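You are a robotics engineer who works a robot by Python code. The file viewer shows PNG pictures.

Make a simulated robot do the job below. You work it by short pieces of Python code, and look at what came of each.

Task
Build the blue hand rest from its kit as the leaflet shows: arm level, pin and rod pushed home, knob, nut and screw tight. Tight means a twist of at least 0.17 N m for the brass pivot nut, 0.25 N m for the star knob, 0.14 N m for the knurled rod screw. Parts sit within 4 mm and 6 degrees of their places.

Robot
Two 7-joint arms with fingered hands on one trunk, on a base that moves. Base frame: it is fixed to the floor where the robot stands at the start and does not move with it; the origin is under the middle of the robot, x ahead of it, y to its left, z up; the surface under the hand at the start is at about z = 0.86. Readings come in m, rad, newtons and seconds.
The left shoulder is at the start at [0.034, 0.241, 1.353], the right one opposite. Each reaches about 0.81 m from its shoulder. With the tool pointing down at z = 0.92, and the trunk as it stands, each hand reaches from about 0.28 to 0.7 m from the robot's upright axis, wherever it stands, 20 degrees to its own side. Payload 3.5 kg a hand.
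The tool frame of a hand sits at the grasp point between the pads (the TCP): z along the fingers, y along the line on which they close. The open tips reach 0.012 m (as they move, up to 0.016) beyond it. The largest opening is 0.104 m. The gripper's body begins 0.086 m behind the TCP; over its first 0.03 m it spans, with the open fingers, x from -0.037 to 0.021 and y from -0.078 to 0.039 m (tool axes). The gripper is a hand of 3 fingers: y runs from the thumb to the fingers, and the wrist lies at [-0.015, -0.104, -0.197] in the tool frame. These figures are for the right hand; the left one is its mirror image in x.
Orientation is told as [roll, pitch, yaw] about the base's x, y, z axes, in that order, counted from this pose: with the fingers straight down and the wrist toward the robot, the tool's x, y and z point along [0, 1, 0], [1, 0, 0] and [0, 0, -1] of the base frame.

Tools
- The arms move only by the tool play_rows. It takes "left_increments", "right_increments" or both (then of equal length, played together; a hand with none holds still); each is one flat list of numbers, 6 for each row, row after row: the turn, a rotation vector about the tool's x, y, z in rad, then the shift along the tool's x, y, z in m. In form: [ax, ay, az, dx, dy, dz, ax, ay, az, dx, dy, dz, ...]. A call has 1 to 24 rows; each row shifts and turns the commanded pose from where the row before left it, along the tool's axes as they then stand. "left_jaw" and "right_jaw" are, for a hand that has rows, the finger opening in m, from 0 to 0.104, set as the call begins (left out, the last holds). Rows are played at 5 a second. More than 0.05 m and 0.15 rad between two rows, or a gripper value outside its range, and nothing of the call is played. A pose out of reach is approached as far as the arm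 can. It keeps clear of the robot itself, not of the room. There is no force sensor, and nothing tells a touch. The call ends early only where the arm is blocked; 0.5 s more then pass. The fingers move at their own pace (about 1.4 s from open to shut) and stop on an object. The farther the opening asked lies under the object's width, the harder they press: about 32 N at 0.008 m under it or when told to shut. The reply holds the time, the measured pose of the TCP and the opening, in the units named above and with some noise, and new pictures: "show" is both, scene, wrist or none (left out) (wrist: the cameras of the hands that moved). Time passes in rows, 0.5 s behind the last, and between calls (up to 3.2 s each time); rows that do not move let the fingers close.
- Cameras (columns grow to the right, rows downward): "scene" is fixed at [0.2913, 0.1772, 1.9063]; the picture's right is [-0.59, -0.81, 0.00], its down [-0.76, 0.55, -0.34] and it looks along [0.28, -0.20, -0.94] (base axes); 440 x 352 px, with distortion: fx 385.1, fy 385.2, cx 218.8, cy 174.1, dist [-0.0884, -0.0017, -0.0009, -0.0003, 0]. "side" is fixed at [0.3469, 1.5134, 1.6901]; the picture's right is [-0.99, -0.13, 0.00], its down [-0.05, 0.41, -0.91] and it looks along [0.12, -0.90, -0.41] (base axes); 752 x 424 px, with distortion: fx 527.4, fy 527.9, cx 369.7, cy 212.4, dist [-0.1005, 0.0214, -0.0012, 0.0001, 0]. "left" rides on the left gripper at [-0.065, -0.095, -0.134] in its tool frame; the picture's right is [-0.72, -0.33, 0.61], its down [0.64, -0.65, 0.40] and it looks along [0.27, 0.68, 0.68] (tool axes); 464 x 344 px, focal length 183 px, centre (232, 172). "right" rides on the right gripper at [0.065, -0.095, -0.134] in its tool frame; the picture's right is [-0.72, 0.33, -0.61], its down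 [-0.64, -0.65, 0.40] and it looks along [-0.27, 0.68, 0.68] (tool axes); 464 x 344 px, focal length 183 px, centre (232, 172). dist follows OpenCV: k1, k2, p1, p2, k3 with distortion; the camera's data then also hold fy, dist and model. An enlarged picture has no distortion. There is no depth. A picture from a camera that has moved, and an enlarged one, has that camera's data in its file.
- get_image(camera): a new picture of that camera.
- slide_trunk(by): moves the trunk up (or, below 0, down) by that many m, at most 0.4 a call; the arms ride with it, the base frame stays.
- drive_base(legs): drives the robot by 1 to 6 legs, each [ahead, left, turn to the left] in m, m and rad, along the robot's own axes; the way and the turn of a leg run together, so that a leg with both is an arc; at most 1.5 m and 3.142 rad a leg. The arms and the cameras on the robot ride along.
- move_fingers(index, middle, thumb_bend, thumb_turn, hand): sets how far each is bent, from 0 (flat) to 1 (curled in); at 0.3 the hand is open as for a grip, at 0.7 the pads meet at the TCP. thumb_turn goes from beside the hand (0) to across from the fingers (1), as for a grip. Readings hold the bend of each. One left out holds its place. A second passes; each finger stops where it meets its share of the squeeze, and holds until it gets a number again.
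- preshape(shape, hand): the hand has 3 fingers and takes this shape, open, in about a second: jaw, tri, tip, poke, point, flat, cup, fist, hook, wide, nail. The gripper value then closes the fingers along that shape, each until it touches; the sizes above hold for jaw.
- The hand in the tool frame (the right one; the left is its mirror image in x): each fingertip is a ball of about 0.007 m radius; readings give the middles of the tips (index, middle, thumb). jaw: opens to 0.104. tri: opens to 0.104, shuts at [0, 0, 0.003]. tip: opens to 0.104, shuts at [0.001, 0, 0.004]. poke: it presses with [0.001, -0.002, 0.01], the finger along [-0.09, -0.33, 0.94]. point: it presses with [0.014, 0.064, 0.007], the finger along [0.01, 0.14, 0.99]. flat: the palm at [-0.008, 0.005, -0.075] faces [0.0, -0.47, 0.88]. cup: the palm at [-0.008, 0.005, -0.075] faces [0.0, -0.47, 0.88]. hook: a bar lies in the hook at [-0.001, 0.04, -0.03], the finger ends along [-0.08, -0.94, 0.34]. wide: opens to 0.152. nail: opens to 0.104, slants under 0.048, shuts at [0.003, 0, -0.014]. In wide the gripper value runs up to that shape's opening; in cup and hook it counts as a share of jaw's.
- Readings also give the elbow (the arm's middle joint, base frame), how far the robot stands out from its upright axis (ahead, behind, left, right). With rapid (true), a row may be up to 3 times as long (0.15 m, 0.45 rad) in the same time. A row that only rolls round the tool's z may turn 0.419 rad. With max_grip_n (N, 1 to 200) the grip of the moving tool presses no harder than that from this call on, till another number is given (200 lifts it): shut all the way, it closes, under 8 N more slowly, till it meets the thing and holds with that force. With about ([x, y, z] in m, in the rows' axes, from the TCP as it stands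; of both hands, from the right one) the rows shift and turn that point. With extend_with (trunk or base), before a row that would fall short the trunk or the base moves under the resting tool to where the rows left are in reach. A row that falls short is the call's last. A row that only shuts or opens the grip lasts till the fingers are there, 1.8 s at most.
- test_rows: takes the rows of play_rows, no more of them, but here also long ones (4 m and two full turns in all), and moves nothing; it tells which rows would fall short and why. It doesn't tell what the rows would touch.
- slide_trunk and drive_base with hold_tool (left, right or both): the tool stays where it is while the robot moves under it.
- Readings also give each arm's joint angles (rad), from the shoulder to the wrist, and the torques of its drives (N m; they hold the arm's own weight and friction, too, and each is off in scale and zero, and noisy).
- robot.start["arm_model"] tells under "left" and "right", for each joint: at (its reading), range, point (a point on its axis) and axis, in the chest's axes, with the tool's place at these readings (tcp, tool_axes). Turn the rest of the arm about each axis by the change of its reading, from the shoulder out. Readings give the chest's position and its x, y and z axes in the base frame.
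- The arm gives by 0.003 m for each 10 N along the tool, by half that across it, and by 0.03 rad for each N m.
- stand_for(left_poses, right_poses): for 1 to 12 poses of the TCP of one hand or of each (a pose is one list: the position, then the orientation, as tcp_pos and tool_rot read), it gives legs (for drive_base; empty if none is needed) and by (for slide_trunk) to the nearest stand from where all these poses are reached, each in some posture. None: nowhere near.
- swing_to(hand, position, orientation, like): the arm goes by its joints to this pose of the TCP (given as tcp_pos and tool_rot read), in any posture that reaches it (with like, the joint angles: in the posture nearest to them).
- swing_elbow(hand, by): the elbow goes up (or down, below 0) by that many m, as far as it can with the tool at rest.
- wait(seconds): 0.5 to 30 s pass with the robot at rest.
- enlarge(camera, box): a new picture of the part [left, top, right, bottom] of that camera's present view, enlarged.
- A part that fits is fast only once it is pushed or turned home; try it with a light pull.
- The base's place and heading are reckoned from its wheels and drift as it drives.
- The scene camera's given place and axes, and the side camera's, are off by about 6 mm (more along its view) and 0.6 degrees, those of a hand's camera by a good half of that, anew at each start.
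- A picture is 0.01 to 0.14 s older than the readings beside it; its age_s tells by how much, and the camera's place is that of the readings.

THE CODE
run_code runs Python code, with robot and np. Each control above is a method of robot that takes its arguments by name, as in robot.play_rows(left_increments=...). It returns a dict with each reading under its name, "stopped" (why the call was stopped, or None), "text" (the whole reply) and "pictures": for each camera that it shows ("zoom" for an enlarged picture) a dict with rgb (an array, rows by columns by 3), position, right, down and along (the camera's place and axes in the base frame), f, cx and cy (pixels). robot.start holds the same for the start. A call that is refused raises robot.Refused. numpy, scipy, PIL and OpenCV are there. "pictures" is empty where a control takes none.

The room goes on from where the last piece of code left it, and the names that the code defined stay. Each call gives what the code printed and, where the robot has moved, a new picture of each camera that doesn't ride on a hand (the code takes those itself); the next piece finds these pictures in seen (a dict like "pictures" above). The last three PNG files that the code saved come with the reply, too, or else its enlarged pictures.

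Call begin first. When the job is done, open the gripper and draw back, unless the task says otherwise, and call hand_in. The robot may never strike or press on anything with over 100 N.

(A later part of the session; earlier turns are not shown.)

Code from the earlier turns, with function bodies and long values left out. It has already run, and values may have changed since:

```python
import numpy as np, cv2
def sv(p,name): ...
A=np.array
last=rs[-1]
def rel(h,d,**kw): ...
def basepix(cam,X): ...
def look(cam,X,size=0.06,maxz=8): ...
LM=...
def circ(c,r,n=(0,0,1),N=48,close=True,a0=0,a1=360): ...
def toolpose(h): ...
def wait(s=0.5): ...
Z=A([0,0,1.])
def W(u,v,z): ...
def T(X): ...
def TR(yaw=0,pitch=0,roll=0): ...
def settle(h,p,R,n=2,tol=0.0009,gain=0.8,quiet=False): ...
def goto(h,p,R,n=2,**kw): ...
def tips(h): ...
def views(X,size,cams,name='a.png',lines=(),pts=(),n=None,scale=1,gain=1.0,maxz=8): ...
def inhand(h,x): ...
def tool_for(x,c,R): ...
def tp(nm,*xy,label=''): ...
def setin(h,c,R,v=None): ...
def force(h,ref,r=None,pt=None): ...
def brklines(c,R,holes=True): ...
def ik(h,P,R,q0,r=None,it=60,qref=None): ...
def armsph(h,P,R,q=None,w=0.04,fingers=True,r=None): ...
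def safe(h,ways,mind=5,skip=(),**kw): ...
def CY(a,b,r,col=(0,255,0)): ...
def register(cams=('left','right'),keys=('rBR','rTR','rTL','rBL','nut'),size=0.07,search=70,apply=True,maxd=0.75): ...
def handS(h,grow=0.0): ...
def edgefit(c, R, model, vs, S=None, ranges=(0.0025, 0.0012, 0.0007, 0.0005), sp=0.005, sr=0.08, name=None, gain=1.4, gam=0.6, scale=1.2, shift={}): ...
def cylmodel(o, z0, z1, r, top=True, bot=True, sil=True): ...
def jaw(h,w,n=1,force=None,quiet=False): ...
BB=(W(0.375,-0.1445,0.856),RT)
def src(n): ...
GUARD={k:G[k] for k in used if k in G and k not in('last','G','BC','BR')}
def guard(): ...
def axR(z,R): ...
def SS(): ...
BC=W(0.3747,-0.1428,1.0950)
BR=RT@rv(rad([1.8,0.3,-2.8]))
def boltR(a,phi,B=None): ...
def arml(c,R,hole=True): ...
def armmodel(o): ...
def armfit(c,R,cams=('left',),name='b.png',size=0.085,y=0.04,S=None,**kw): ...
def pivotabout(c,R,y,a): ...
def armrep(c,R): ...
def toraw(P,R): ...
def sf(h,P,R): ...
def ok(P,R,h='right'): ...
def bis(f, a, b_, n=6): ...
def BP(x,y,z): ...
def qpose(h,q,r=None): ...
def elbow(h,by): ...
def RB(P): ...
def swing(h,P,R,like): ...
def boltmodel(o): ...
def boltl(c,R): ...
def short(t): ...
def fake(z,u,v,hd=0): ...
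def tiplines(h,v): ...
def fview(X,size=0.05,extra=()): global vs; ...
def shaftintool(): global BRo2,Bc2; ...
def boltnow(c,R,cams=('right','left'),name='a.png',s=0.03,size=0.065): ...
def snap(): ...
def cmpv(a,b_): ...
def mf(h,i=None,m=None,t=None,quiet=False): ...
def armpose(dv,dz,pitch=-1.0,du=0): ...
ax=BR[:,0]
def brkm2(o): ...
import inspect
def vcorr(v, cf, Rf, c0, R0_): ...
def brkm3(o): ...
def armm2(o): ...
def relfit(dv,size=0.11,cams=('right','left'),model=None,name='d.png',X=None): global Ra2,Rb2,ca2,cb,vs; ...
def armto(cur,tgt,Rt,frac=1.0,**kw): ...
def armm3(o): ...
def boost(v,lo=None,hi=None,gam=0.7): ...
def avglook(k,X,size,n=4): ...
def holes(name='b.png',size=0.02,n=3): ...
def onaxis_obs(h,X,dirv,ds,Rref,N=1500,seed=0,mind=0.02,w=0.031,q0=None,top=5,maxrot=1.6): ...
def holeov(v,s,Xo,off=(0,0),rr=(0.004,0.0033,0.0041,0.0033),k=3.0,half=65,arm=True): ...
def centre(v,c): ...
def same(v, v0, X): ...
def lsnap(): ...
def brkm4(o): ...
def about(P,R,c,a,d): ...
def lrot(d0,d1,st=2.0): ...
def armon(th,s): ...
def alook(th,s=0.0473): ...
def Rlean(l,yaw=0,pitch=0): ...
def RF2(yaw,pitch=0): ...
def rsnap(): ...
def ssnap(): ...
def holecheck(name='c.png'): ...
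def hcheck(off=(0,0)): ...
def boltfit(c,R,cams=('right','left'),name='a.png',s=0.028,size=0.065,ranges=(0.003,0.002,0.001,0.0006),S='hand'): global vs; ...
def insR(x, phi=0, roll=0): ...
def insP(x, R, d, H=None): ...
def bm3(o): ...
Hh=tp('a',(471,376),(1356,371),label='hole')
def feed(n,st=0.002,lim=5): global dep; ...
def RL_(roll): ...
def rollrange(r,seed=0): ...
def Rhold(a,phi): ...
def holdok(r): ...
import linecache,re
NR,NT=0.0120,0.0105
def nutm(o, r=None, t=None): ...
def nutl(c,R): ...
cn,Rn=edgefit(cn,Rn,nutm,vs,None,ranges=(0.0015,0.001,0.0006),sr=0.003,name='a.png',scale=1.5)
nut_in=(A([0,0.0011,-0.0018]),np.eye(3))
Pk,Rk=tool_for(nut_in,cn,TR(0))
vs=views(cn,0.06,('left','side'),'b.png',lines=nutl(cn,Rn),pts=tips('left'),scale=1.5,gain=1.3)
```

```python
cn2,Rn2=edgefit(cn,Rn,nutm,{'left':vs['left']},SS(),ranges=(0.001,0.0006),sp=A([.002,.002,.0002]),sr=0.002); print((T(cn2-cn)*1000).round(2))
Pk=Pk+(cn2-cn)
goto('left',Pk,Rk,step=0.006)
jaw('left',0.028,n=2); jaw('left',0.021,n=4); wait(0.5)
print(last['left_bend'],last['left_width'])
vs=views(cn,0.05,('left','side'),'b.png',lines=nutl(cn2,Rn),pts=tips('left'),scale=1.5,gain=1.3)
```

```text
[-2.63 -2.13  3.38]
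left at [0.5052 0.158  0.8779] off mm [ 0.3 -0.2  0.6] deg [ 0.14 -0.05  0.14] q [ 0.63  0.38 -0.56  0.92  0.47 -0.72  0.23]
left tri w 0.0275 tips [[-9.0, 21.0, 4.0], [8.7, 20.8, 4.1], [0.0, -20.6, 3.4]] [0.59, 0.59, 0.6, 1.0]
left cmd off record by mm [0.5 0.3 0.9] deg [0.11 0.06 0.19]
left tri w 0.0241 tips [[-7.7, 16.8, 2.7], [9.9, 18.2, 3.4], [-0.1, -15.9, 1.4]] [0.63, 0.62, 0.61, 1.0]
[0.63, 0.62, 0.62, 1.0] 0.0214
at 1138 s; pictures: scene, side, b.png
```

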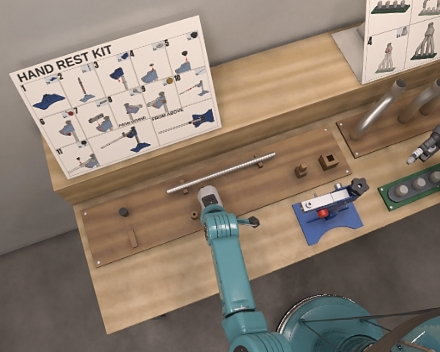

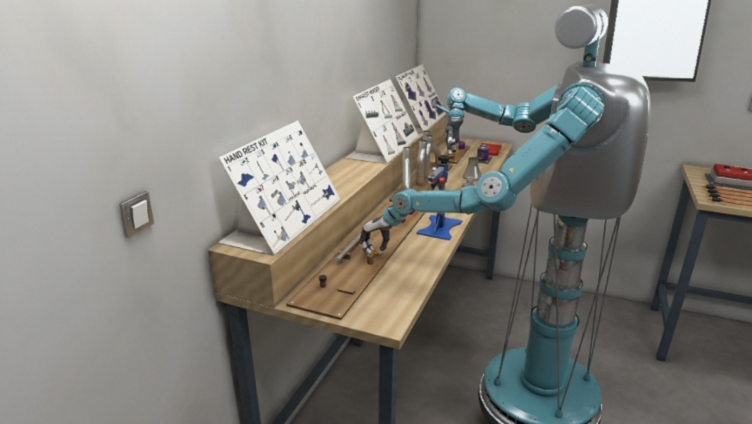

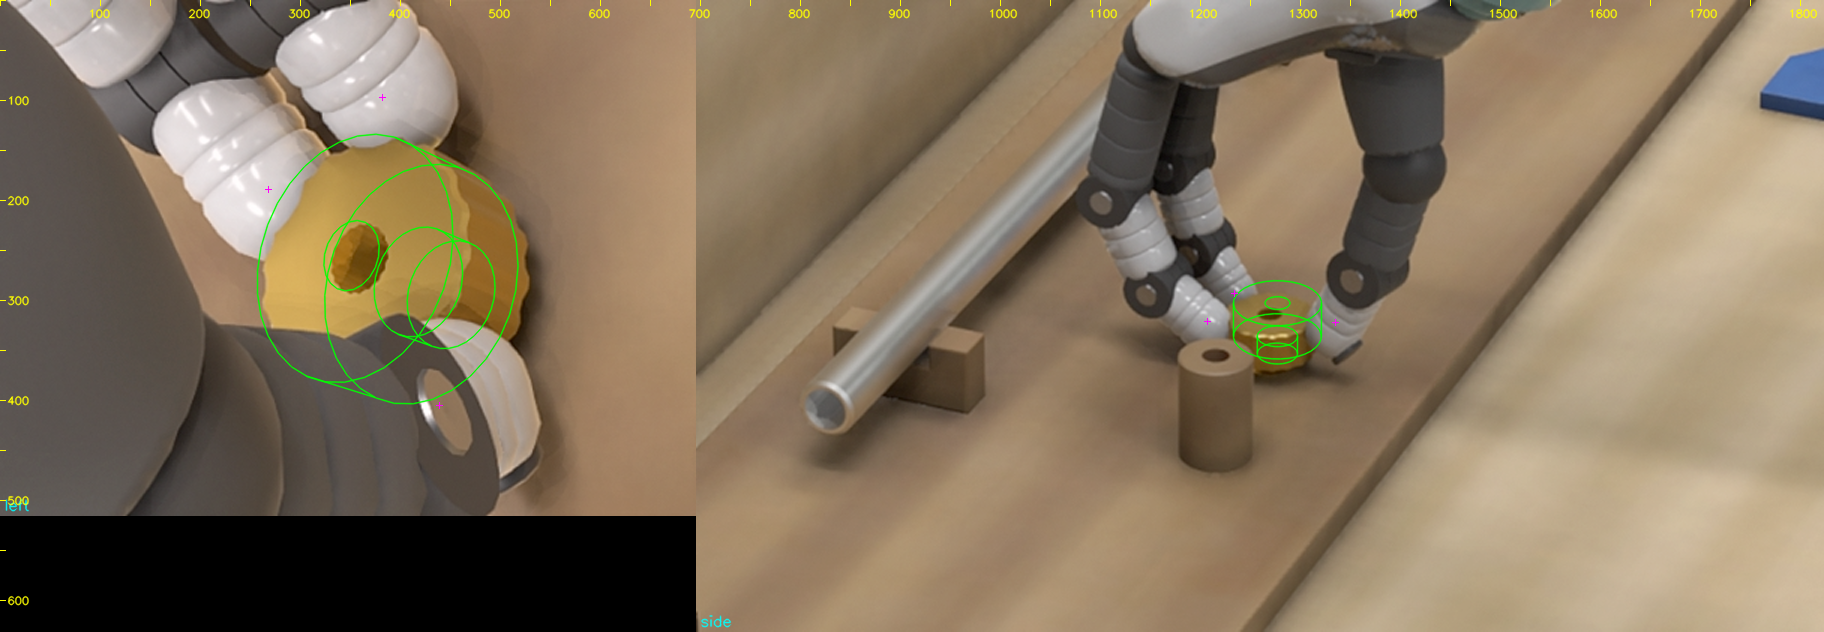

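```python
jaw('left',0.036,n=4)
vs={k:look(k,cn,0.055) for k in ('left','side')}
cn,Rn=edgefit(cn+W(-0.001,-0.001,0),TR(0),nutm,vs,SS(),ranges=(0.002,0.001,0.0006),sr=0.003,name='a.png',scale=1.5); print(T(cn).round(4))
Pk,Rk=tool_for(nut_in,W(*T(cn)[:2],0.8759),TR(0))
goto('left',Pk,Rk,step=0.004)
vs=views(cn,0.05,('left','side'),'b.png',lines=nutl(cn,Rn),pts=tips('left'),scale=1.5,gain=1.3)
```

```text
left tri w 0.0363 tips [[-7.3, 23.9, 4.4], [9.7, 24.7, 3.6], [0.3, -25.9, 2.7]] [0.57, 0.56, 0.56, 1.0]
[0.5076 0.1589 0.8754]
left at [0.506  0.1582 0.8738] off mm [-0.5 -0.7 -0.3] deg [ 0.1  -0.05  0.06] q [ 0.64  0.38 -0.56  0.88  0.47 -0.7   0.22]
at 1141 s; pictures: scene, side, a.png, b.png
```

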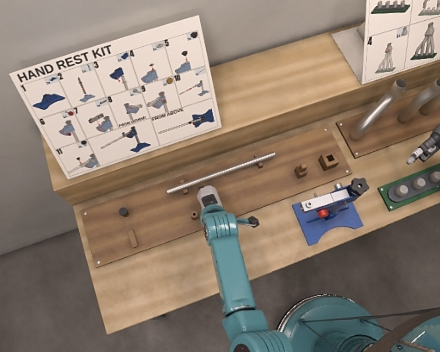

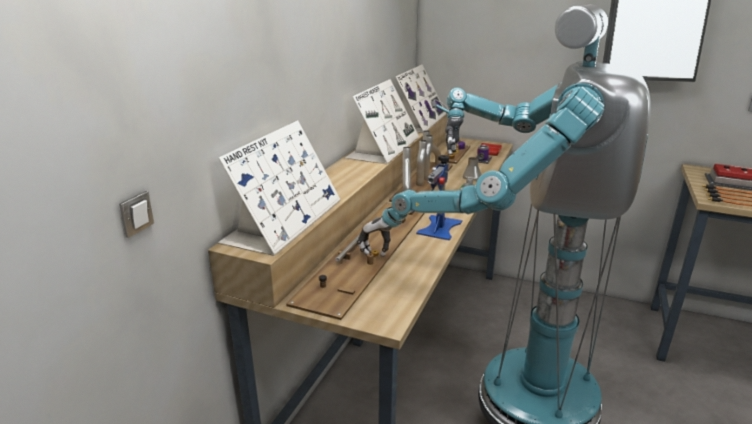

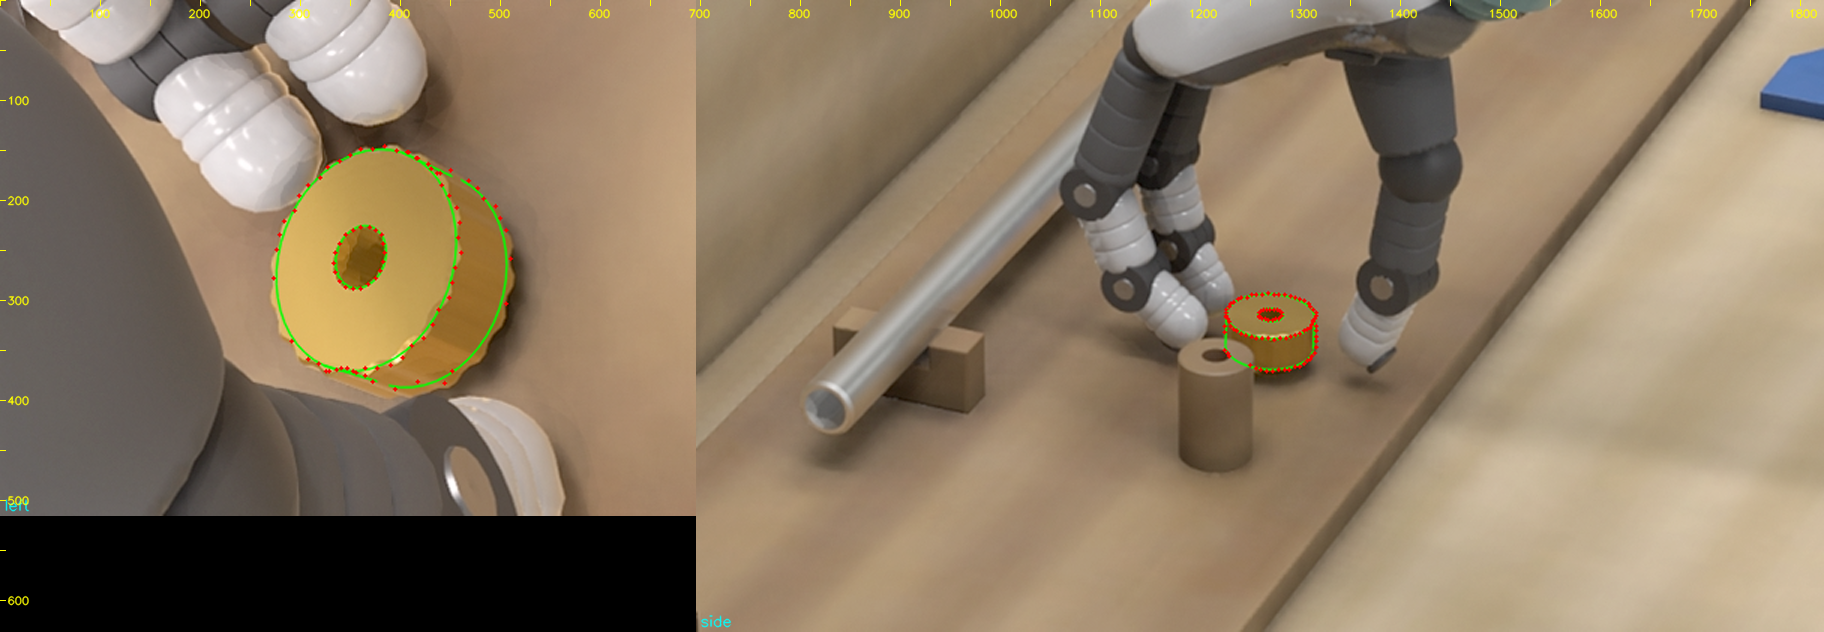

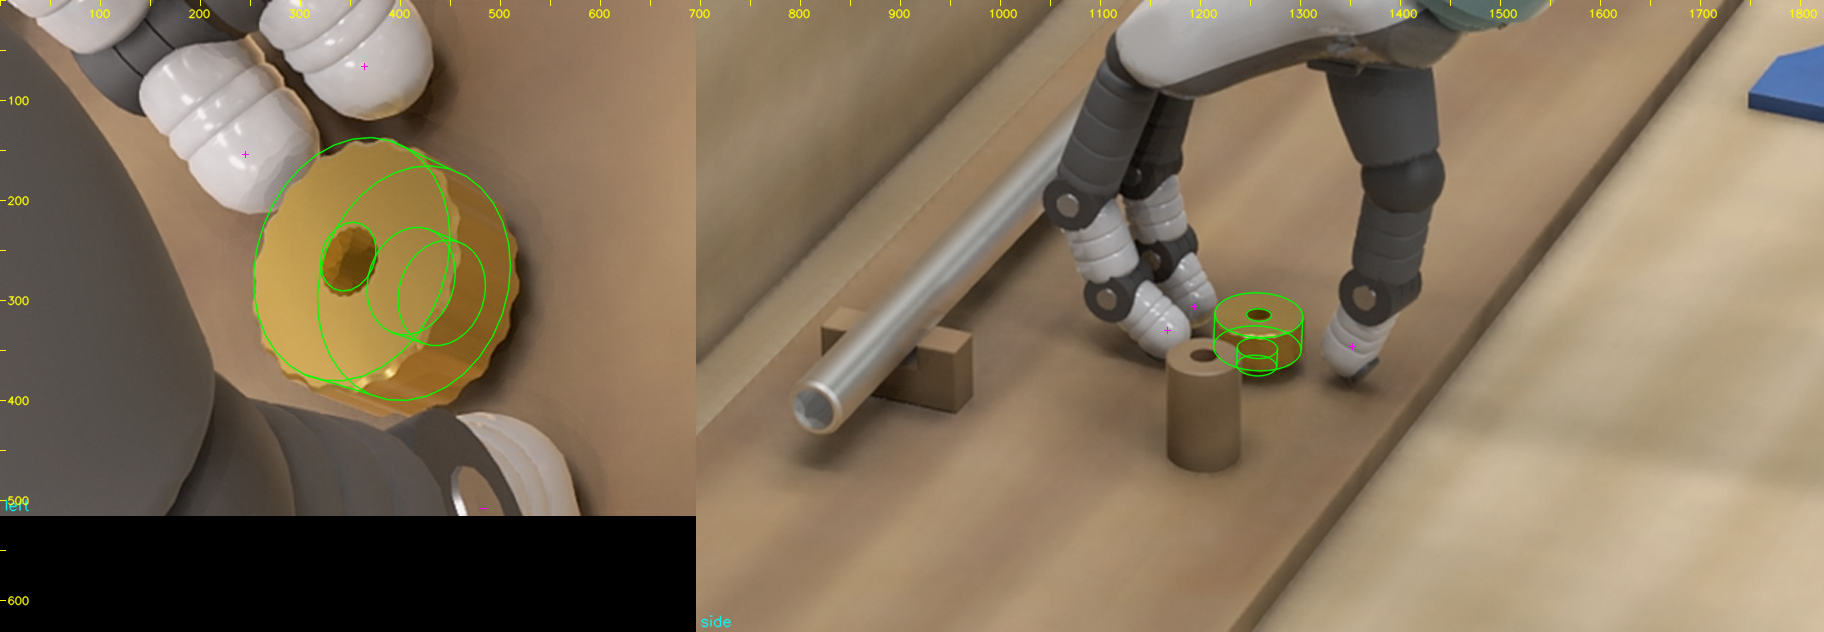

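```python
jaw('left',0.027,n=3); jaw('left',0.021,n=4); wait(0.5)
b_=last['left_bend'][2]; mf('left',t=0.65); wait(0.6)
uvl,_,_=basepix('left',cn); LBX=[int(uvl[0])-34,int(uvl[1])-25,int(uvl[0])+34,int(uvl[1])+25]
N0=lsnap(); rel('left',Z*0.02,step=0.005,quiet=True); N1=lsnap(); wait(2.5); N2=lsnap()
print(last['left_bend'],last['left_width'])
sv(np.hstack([N2,cmpv(N0,N1),cmpv(N1,N2)]),'c.png')
def nutfit(c,R,cams=('left','side'),name='a.png',size=0.055,ranges=(0.002,0.001,0.0006),**kw):
    global vs
    vs={k:look(k,c+R[:,2]*0.006,size) for k in cams}; vs={k:v for k,v in vs.items() if v}
    c,R=edgefit(c,R,nutm,vs,SS(),ranges=ranges,name=name,scale=1.5 if len(vs)<3 else 1.15,**kw)
    x=setin('left',c,R); print('nut in hand',(x[0]*1000).round(1),x[1][:,2].round(3)); return c,R
c,R=nutfit(*inhand('left',nut_in))
```

```text
left tri w 0.0231 tips [[-8.6, 18.1, 4.2], [9.3, 18.1, 3.9], [-0.4, -17.7, 1.6]] [0.61, 0.62, 0.61, 1.0]
left cmd off record by mm [-0.2  0.  -1.2] deg [ 0.05 -0.03 -0.07]
left tri w 0.019 tips [[-8.9, 17.4, 4.5], [9.5, 15.8, 4.1], [-0.5, -18.5, 2.5]] [0.62, 0.63, 0.63, 1.0]
left {'thumb_bend': 0.65} -> fingers 0.0212 [0.61, 0.61, 0.63, 1.0] [[-8.1, 18.6, 4.3], [9.0, 18.2, 4.9], [0.5, -16.8, 3.0]]
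[0.6, 0.6, 0.62, 1.0] 0.0194
nut in hand [ 0.1  4.3 -1.3] [-0.022 -0.005  1.   ]
at 1150 s; pictures: scene, side, c.png, a.png
```

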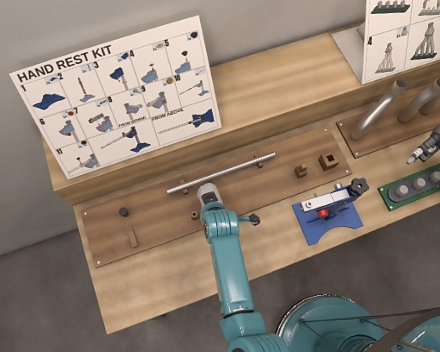

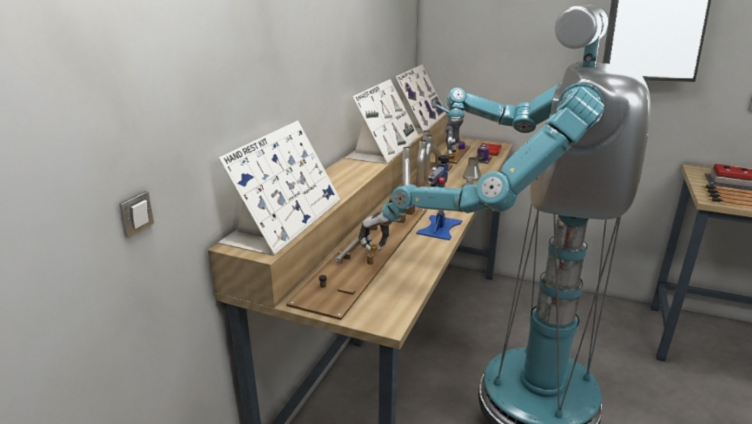

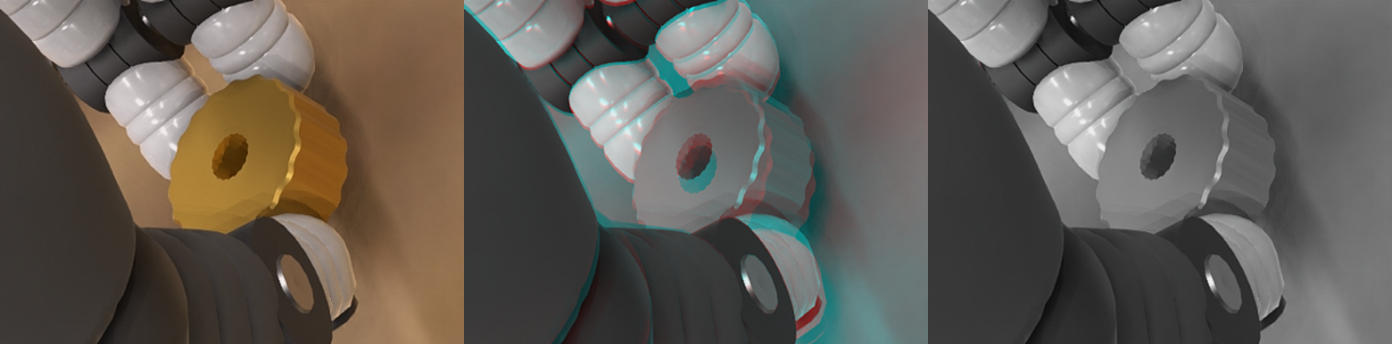

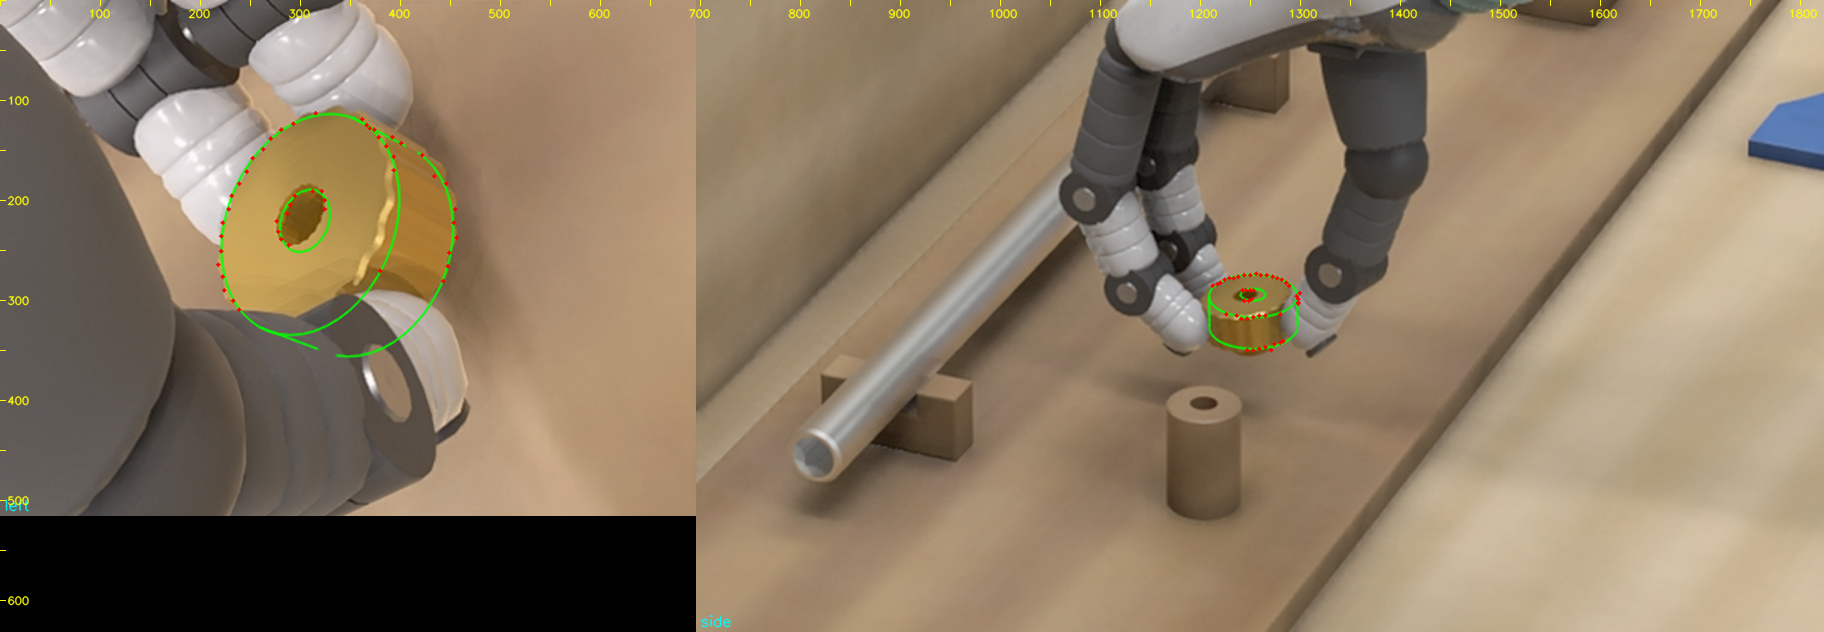

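```python
c=tp('a',(300,214),(1245,294),label='hole'); NR,NT=0.0122,0.011
Sf=np.r_[[np.r_[t,0.0072] for t in tips('left')]]
P,Q=toolpose('left'); Sth=armsph('left',P,Q,None,0.021)['fingers']
for pri in (0.05,0.15):
    c1,R1=edgefit(c,R,nutm,vs,Sth*[1,1,1,0.9],ranges=(0.001,0.0007,0.0005,0.0004),sp=0.0007,sr=pri,name='b.png',scale=1.5,gain=1.2)
    x=setin('left',c1,R1); print('nut in hand',(x[0]*1000).round(1),x[1][:,2].round(3))
```

```text
hole [0.5121 0.157  0.8942] [0.38, 0.38]
nut in hand [ 0.4  5.9 -0.8] [-0.063 -0.101  0.993]
nut in hand [ 0.4  5.9 -0.8] [-0.064 -0.107  0.992]
at 1150 s; pictures: b.png
```

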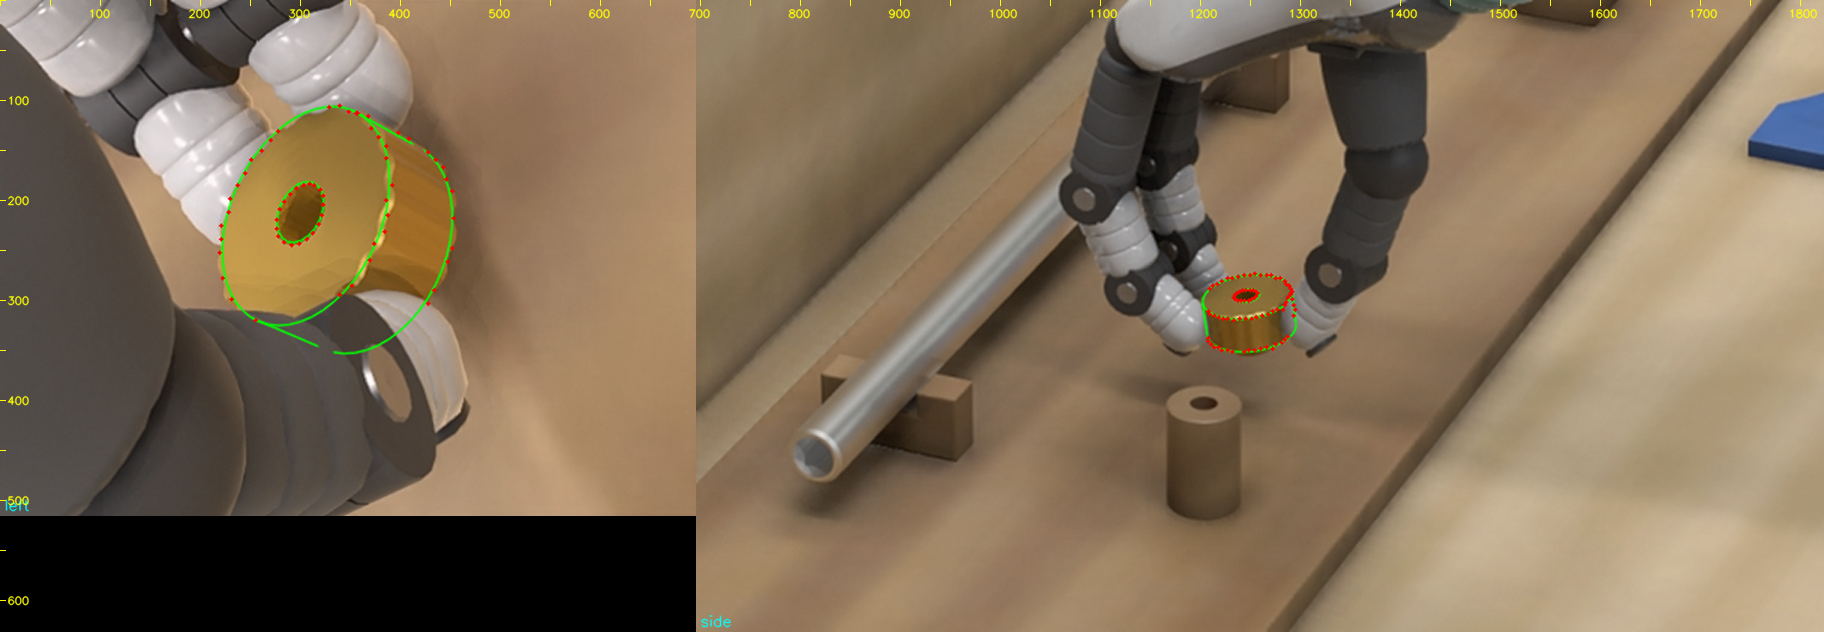

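```python
nut_in=setin('left',c1,R1); N3=lsnap()
rel('left',Z*0.01,quiet=True)
Rh=boltR(15,15); Xhead=Hh+ax*0.0105; Ph=Xhead-Rh@A([0,0,0.003])
wr=[(W(.44,-.26,1.12),Rh),(Ph-Rh[:,2]*0.05+ax*0.01,Rh),(Ph-Rh[:,2]*0.024,Rh)]
safe('right',wr,step=0.02,jaw=0.032); settle('right',wr[-1][0],Rh)
cb0=Hh+ax*0.015; Rb0=axR(-ax,np.eye(3))
vs=views(Hh+ax*0.008,0.05,('right','scene'),'a.png',lines=boltl(cb0,Rb0),scale=2,gain=1.3)
```

```text
clear [(3, ('fingers', 'knobtop'), '12/12'), (7, ('fingers', 'brk'), '12/12'), (14, ('fingers', 'posttop'), '12/12')] ik err 0.0 q [ 0.82  0.19 -0.59  1.23  1.24 -1.63  2.  ]
Traceback (most recent call last):
  File "code287", line 5, in <module>
    safe('right',wr,step=0.02,jaw=0.032); settle('right',wr[-1][0],Rh)
    ~~~~^^^^^^^^^^^^^^^^^^^^^^^^^^^^^^^^
  File "code42", line 6, in safe
    if d<mind: raise RuntimeError('too close')
               ^^^^^^^^^^^^^^^^^^^^^^^^^^^^^^^
RuntimeError: too close
at 1150 s; pictures: scene, side, 2773_zoom.png
```

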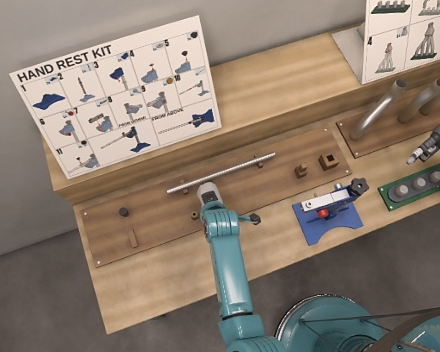

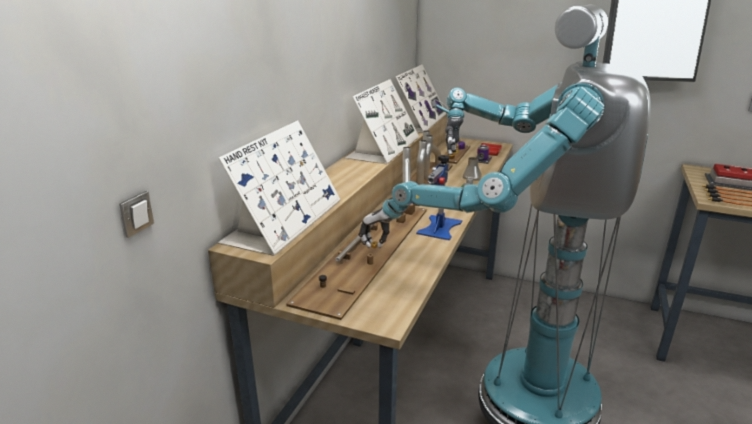

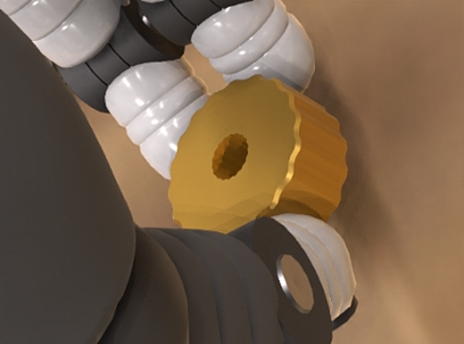

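```python
KC=BC+BR@A([0,0,0.022])
def finecl(S):
    Sa=np.concatenate(list(S.values())); X=(Sa[:,:3]-BC)@BR
    dk=np.hypot(np.maximum(np.hypot(X[:,0],X[:,1])-0.0212,0),np.maximum(np.abs(X[:,2]-0.0215)-0.0085,0))-Sa[:,3]
    dp=np.linalg.norm(np.maximum(np.abs(X-[0,0.043,-0.039])-[0.0143,0.055,0.039],0),axis=1)-Sa[:,3]
    return round(dk.min()*1000,1),round(dp.min()*1000,1)
q0=A(last['right_joint angles'])
for a,phi in ((15,15),(20,15),(24,15),(20,30),(24,30),(15,40),(20,5)):
    R=boltR(a,phi); row=[]
    for d,w in ((0.0085,0.018),(0.0105,0.03),(0.03,0.03)):
        P=Hh+ax*d-R@A([0,0,0.003]); q,e=ik('right',P,R,q0,None,120); row.append((round(e*1000,1),round(float(q[3]),2),finecl(armsph('right',P,R,q,w))))
    print(a,phi,row)
```

```text
15 15 [(np.float64(0.0), 1.24, (np.float64(0.6), np.float64(-0.8))), (np.float64(0.0), 1.23, (np.float64(2.9), np.float64(1.0))), (np.float64(0.0), 1.09, (np.float64(21.5), np.float64(20.1)))]
20 15 [(np.float64(0.0), 1.11, (np.float64(3.0), np.float64(1.1))), (np.float64(0.0), 1.1, (np.float64(5.4), np.float64(3.2))), (np.float64(0.0), 0.94, (np.float64(23.5), np.float64(22.7)))]
24 15 [(np.float64(0.0), 1.0, (np.float64(4.8), np.float64(1.2))), (np.float64(0.0), 0.99, (np.float64(7.2), np.float64(3.2))), (np.float64(0.0), 0.8, (np.float64(24.8), np.float64(22.7)))]
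20 30 [(np.float64(0.0), 1.09, (np.float64(3.2), np.float64(1.1))), (np.float64(0.0), 1.08, (np.float64(5.0), np.float64(3.2))), (np.float64(0.0), 0.92, (np.float64(22.6), np.float64(22.7)))]
24 30 [(np.float64(0.0), 0.97, (np.float64(6.1), np.float64(1.1))), (np.float64(0.0), 0.96, (np.float64(7.8), np.float64(3.2))), (np.float64(0.0), 0.76, (np.float64(24.8), np.float64(22.7)))]
15 40 [(np.float64(0.0), 1.16, (np.float64(-3.4), np.float64(-0.1))), (np.float64(0.0), 1.14, (np.float64(-1.5), np.float64(1.9))), (np.float64(0.0), 1.0, (np.float64(17.0), np.float64(20.8)))]
20 5 [(np.float64(0.0), 1.08, (np.float64(1.2), np.float64(1.2))), (np.float64(0.0), 1.06, (np.float64(3.2), np.float64(3.2))), (np.float64(0.0), 0.9, (np.float64(21.5), np.float64(22.7)))]
at 1150 s; pictures: none, as the robot has not moved
```

```python
Rh=boltR(25,22); Ph=Hh+ax*0.0105-Rh@A([0,0,0.003])
wr=[(W(.44,-.25,1.13),Rh),(Ph+ax*0.025+W(0,-0.03,0),Rh),(Ph+ax*0.02,Rh)]
safe('right',wr,step=0.02,jaw=0.032); settle('right',wr[-1][0],Rh)
cb0=Hh+ax*0.015; Rb0=axR(-ax,np.eye(3))
vs=views(Hh+ax*0.008,0.05,('right','scene'),'a.png',lines=boltl(cb0,Rb0),scale=2,gain=1.3)
```

```text
clear [(20, ('fingers', 'knobtop'), '11/12'), (22, ('fingers', 'brk'), '12/12'), (23, ('fingers', 'armtop'), '12/12')] ik err 0.0 q [ 1.07  0.01 -0.69  0.75  1.21 -1.71  1.78]
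right t 1153.2 p [ 0.3759 -0.2233  1.0823] rpy [ -25.4   69.7 -108.2] err mm [-1.3 -0.3  0.2] deg [-0.12 -0.18  0.  ] w 0.0329 q [ 1.11  0.07 -0.88  0.78  1.39 -1.64  1.81]
right at [ 0.4222 -0.1166  1.0826] off mm [-0.1  0.6  0.6] deg [ 0.01 -0.2   0.01] q [ 1.11  0.06 -0.87  0.77  1.39 -1.64  1.8 ]
at 1154 s; pictures: scene, side, a.png
```

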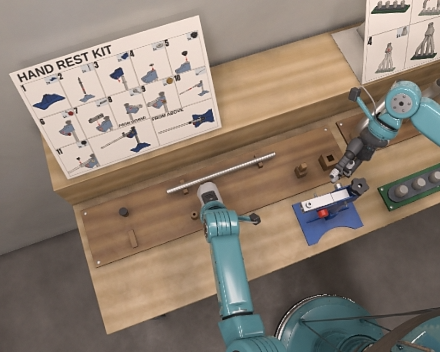

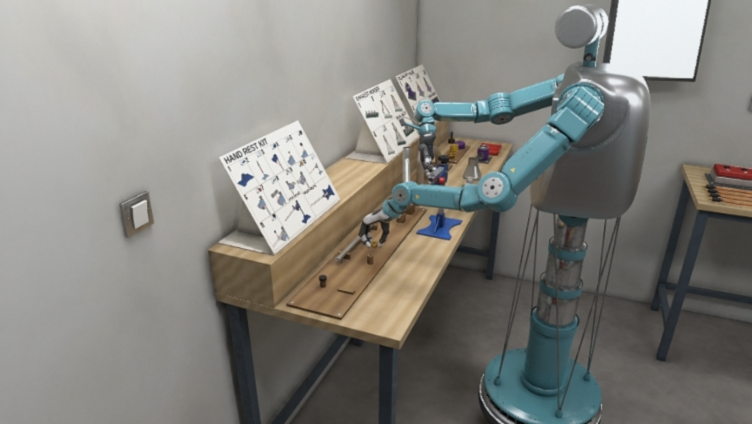

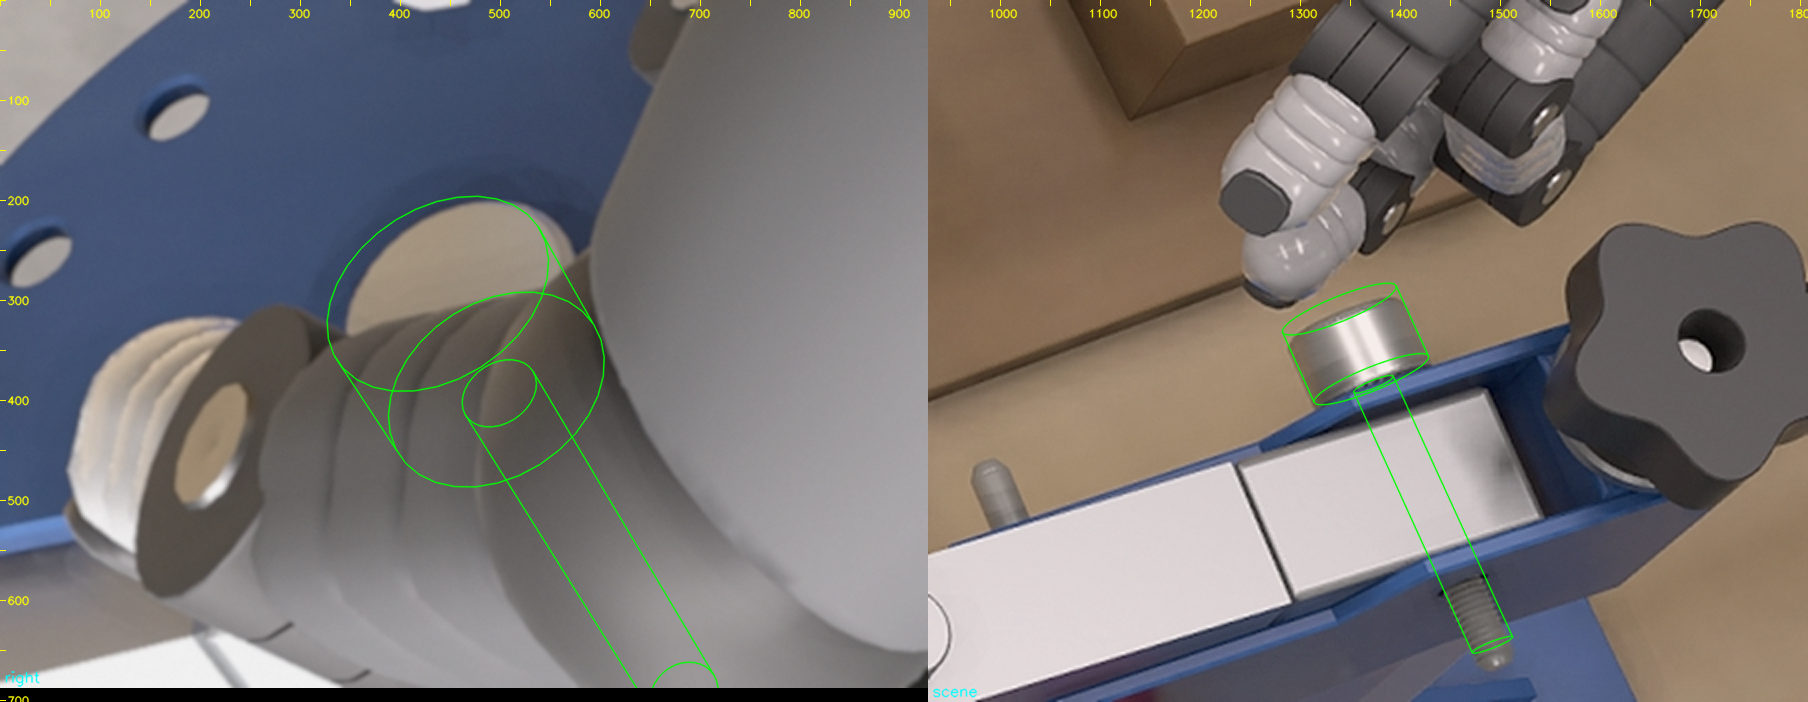

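```python
def bmH(o): return cylmodel(o,0.0008,0.0122,0.0087,top=False)+cylmodel(o,0.0435,0.052,0.003,top=False,bot=False)
cb3,Rb3_=edgefit(Hh+ax*0.0135-BR[:,1]*0.0005,Rb0,bmH,vs,handS('right'),ranges=(0.0015,0.001,0.0006),sp=0.001,sr=0.01,name='b.png',scale=2)
print((BR.T@(cb3-Hh)*1000).round(2),(BR.T@Rb3_[:,2]).round(3))
Ph=cb3-ax*0.0042-Rh@A([0,0,0.003])
goto('right',Ph,Rh,step=0.005)
vs=views(Hh+ax*0.008,0.05,('right','scene'),'a.png',lines=boltl(cb3,Rb3_),pts=[tips('right')[0],tips('right')[2]],scale=2,gain=1.3)
```

```text
[12.74 -0.84 -1.8 ] [-0.997  0.038  0.063]
right at [ 0.4003 -0.1166  1.0805] off mm [0.  0.4 0.1] deg [0.24 0.26 0.1 ] q [ 1.04  0.12 -0.87  0.96  1.39 -1.65  1.9 ]
at 1156 s; pictures: scene, side, b.png, a.png
```

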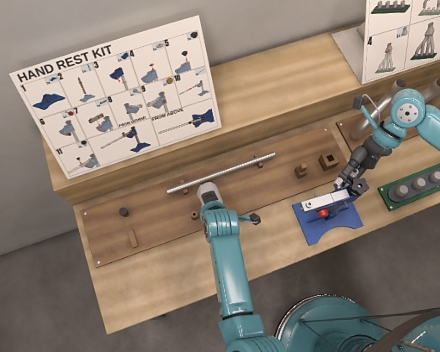

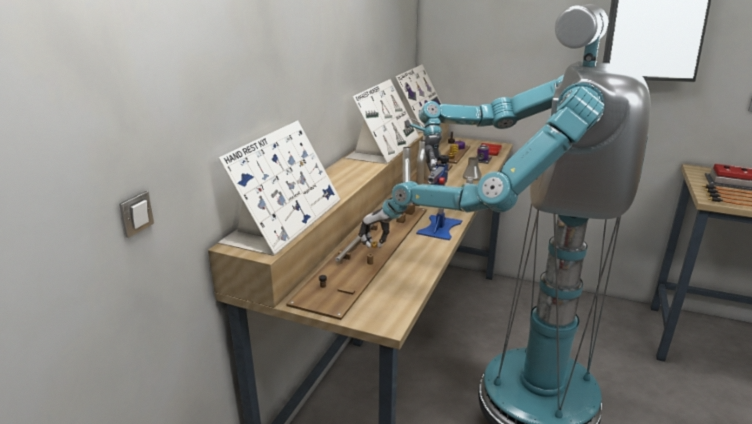

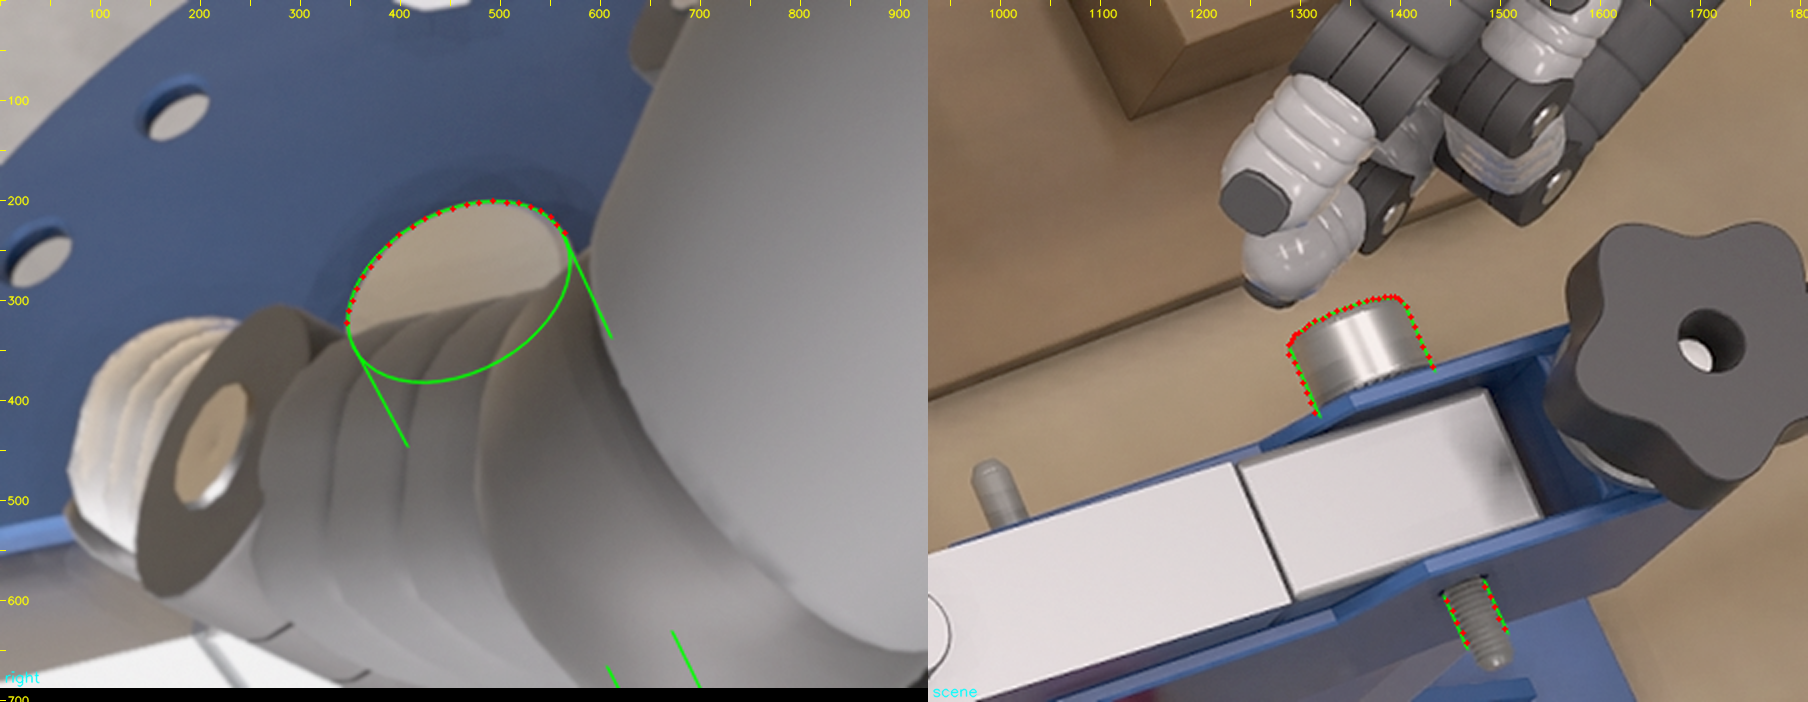

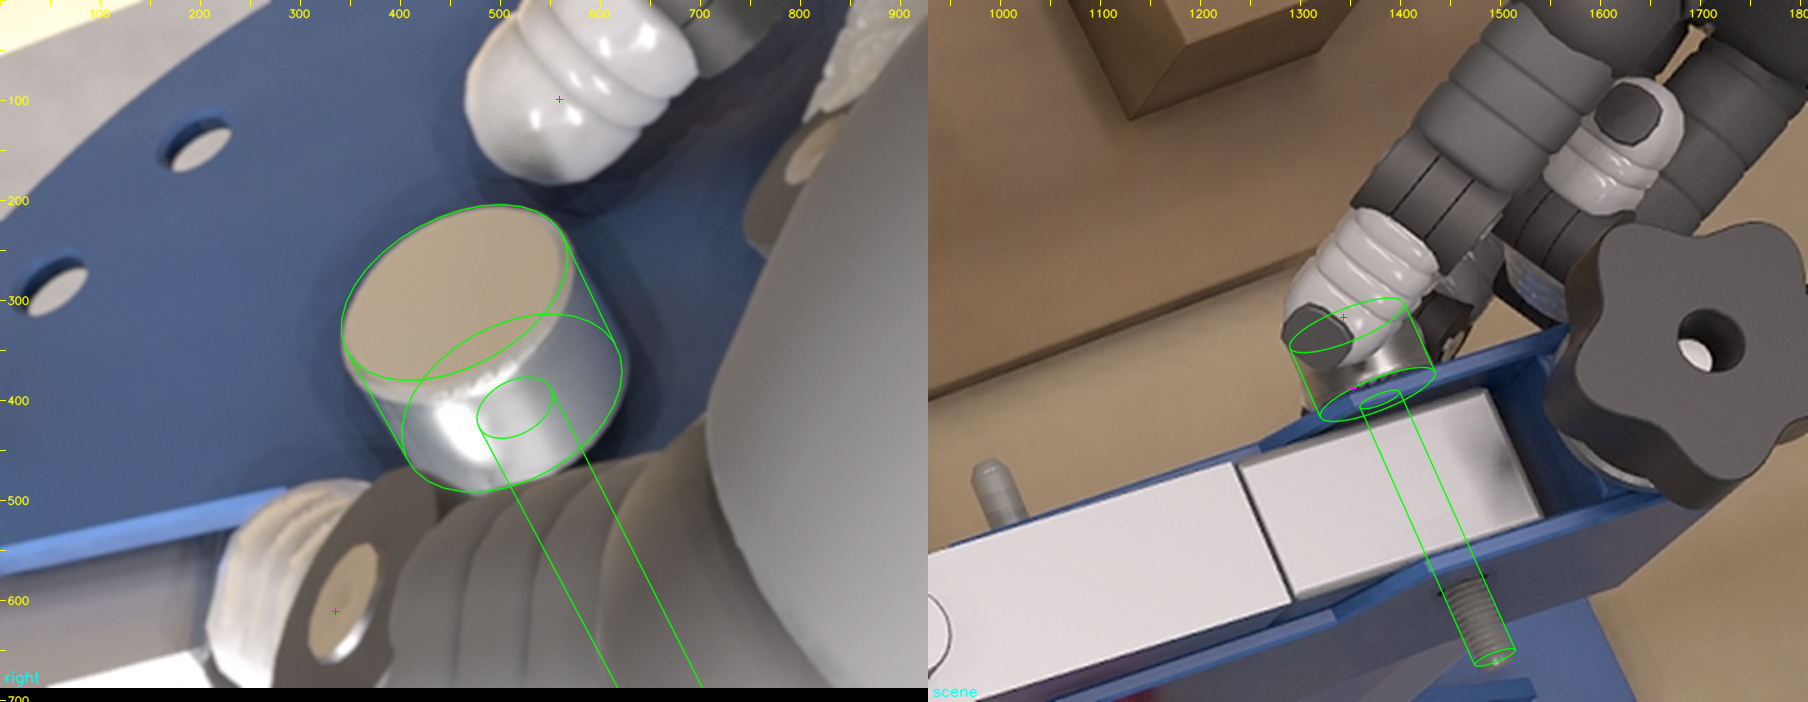

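```python
def bmH2(o): return cylmodel(o,0.0008,0.0122,0.0087,top=(o[2]<-0.05))+cylmodel(o,0.0435,0.052,0.003,top=False,bot=False)
cb3,Rb3_=edgefit(cb3+Z*0.0007,Rb0,bmH2,vs,handS('right'),ranges=(0.001,0.0007,0.0005),sp=0.001,sr=0.002,name='b.png',scale=2)
P,Q=vs['right']['tool']; e=Q.T@(cb3-ax*0.0042-P); print((BR.T@(cb3-Hh)*1000).round(2),(BR.T@Rb3_[:,2]).round(3),'in tool',(e*1000).round(2))
d=Q@(e-A([0,0.0004,0.0037])); print((BR.T@d*1000).round(2))
refR=wait(0.5)
if np.linalg.norm(d)<0.003: rel('right',d,quiet=True)
jaw('right',0.022,n=3); jaw('right',0.0165,n=3); wait(0.5); print(force('right',refR).round(1))
mf('right',t=0.665); wait(0.7); print(force('right',refR).round(1),last['right_width'],last['right_bend'])
vs=views(Hh+ax*0.003,0.05,('right','scene'),'a.png',lines=boltl(cb3,Rb3_),scale=2,gain=1.3)
```

```text
[12.33 -1.13 -1.49] [-1.     0.02  -0.002] in tool [-1.   -0.13  2.35]
[-0.33 -1.33  1.11]
right tip w 0.023 tips [[0.2, 18.2, 3.5], [-7.6, -4.2, -46.9], [0.3, -20.3, 3.0]] [0.61, 0.93, 0.62, 1.0]
right cmd off record by mm [-0.9 -0.2 -0.4] deg [ 0.09 -0.15  0.01]
right tip w 0.0181 tips [[0.7, 13.0, 3.9], [-8.5, -3.2, -56.5], [0.2, -14.6, 2.8]] [0.65, 0.99, 0.64, 1.0]
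right cmd off record by mm [0.6 0.6 0.1] deg [-0.04  0.01 -0.01]
[-0.2 -0.6 -0.9]
right {'thumb_bend': 0.665} -> fingers 0.0129 [0.64, 1.0, 0.65, 1.0] [[0.0, 15.3, 3.4], [-7.8, -3.6, -58.0], [0.2, -13.0, 1.9]]
[-0.4 -1.1 -2.6] 0.0129 [0.64, 1.0, 0.64, 1.0]
at 1162 s; pictures: scene, side, b.png, a.png
```

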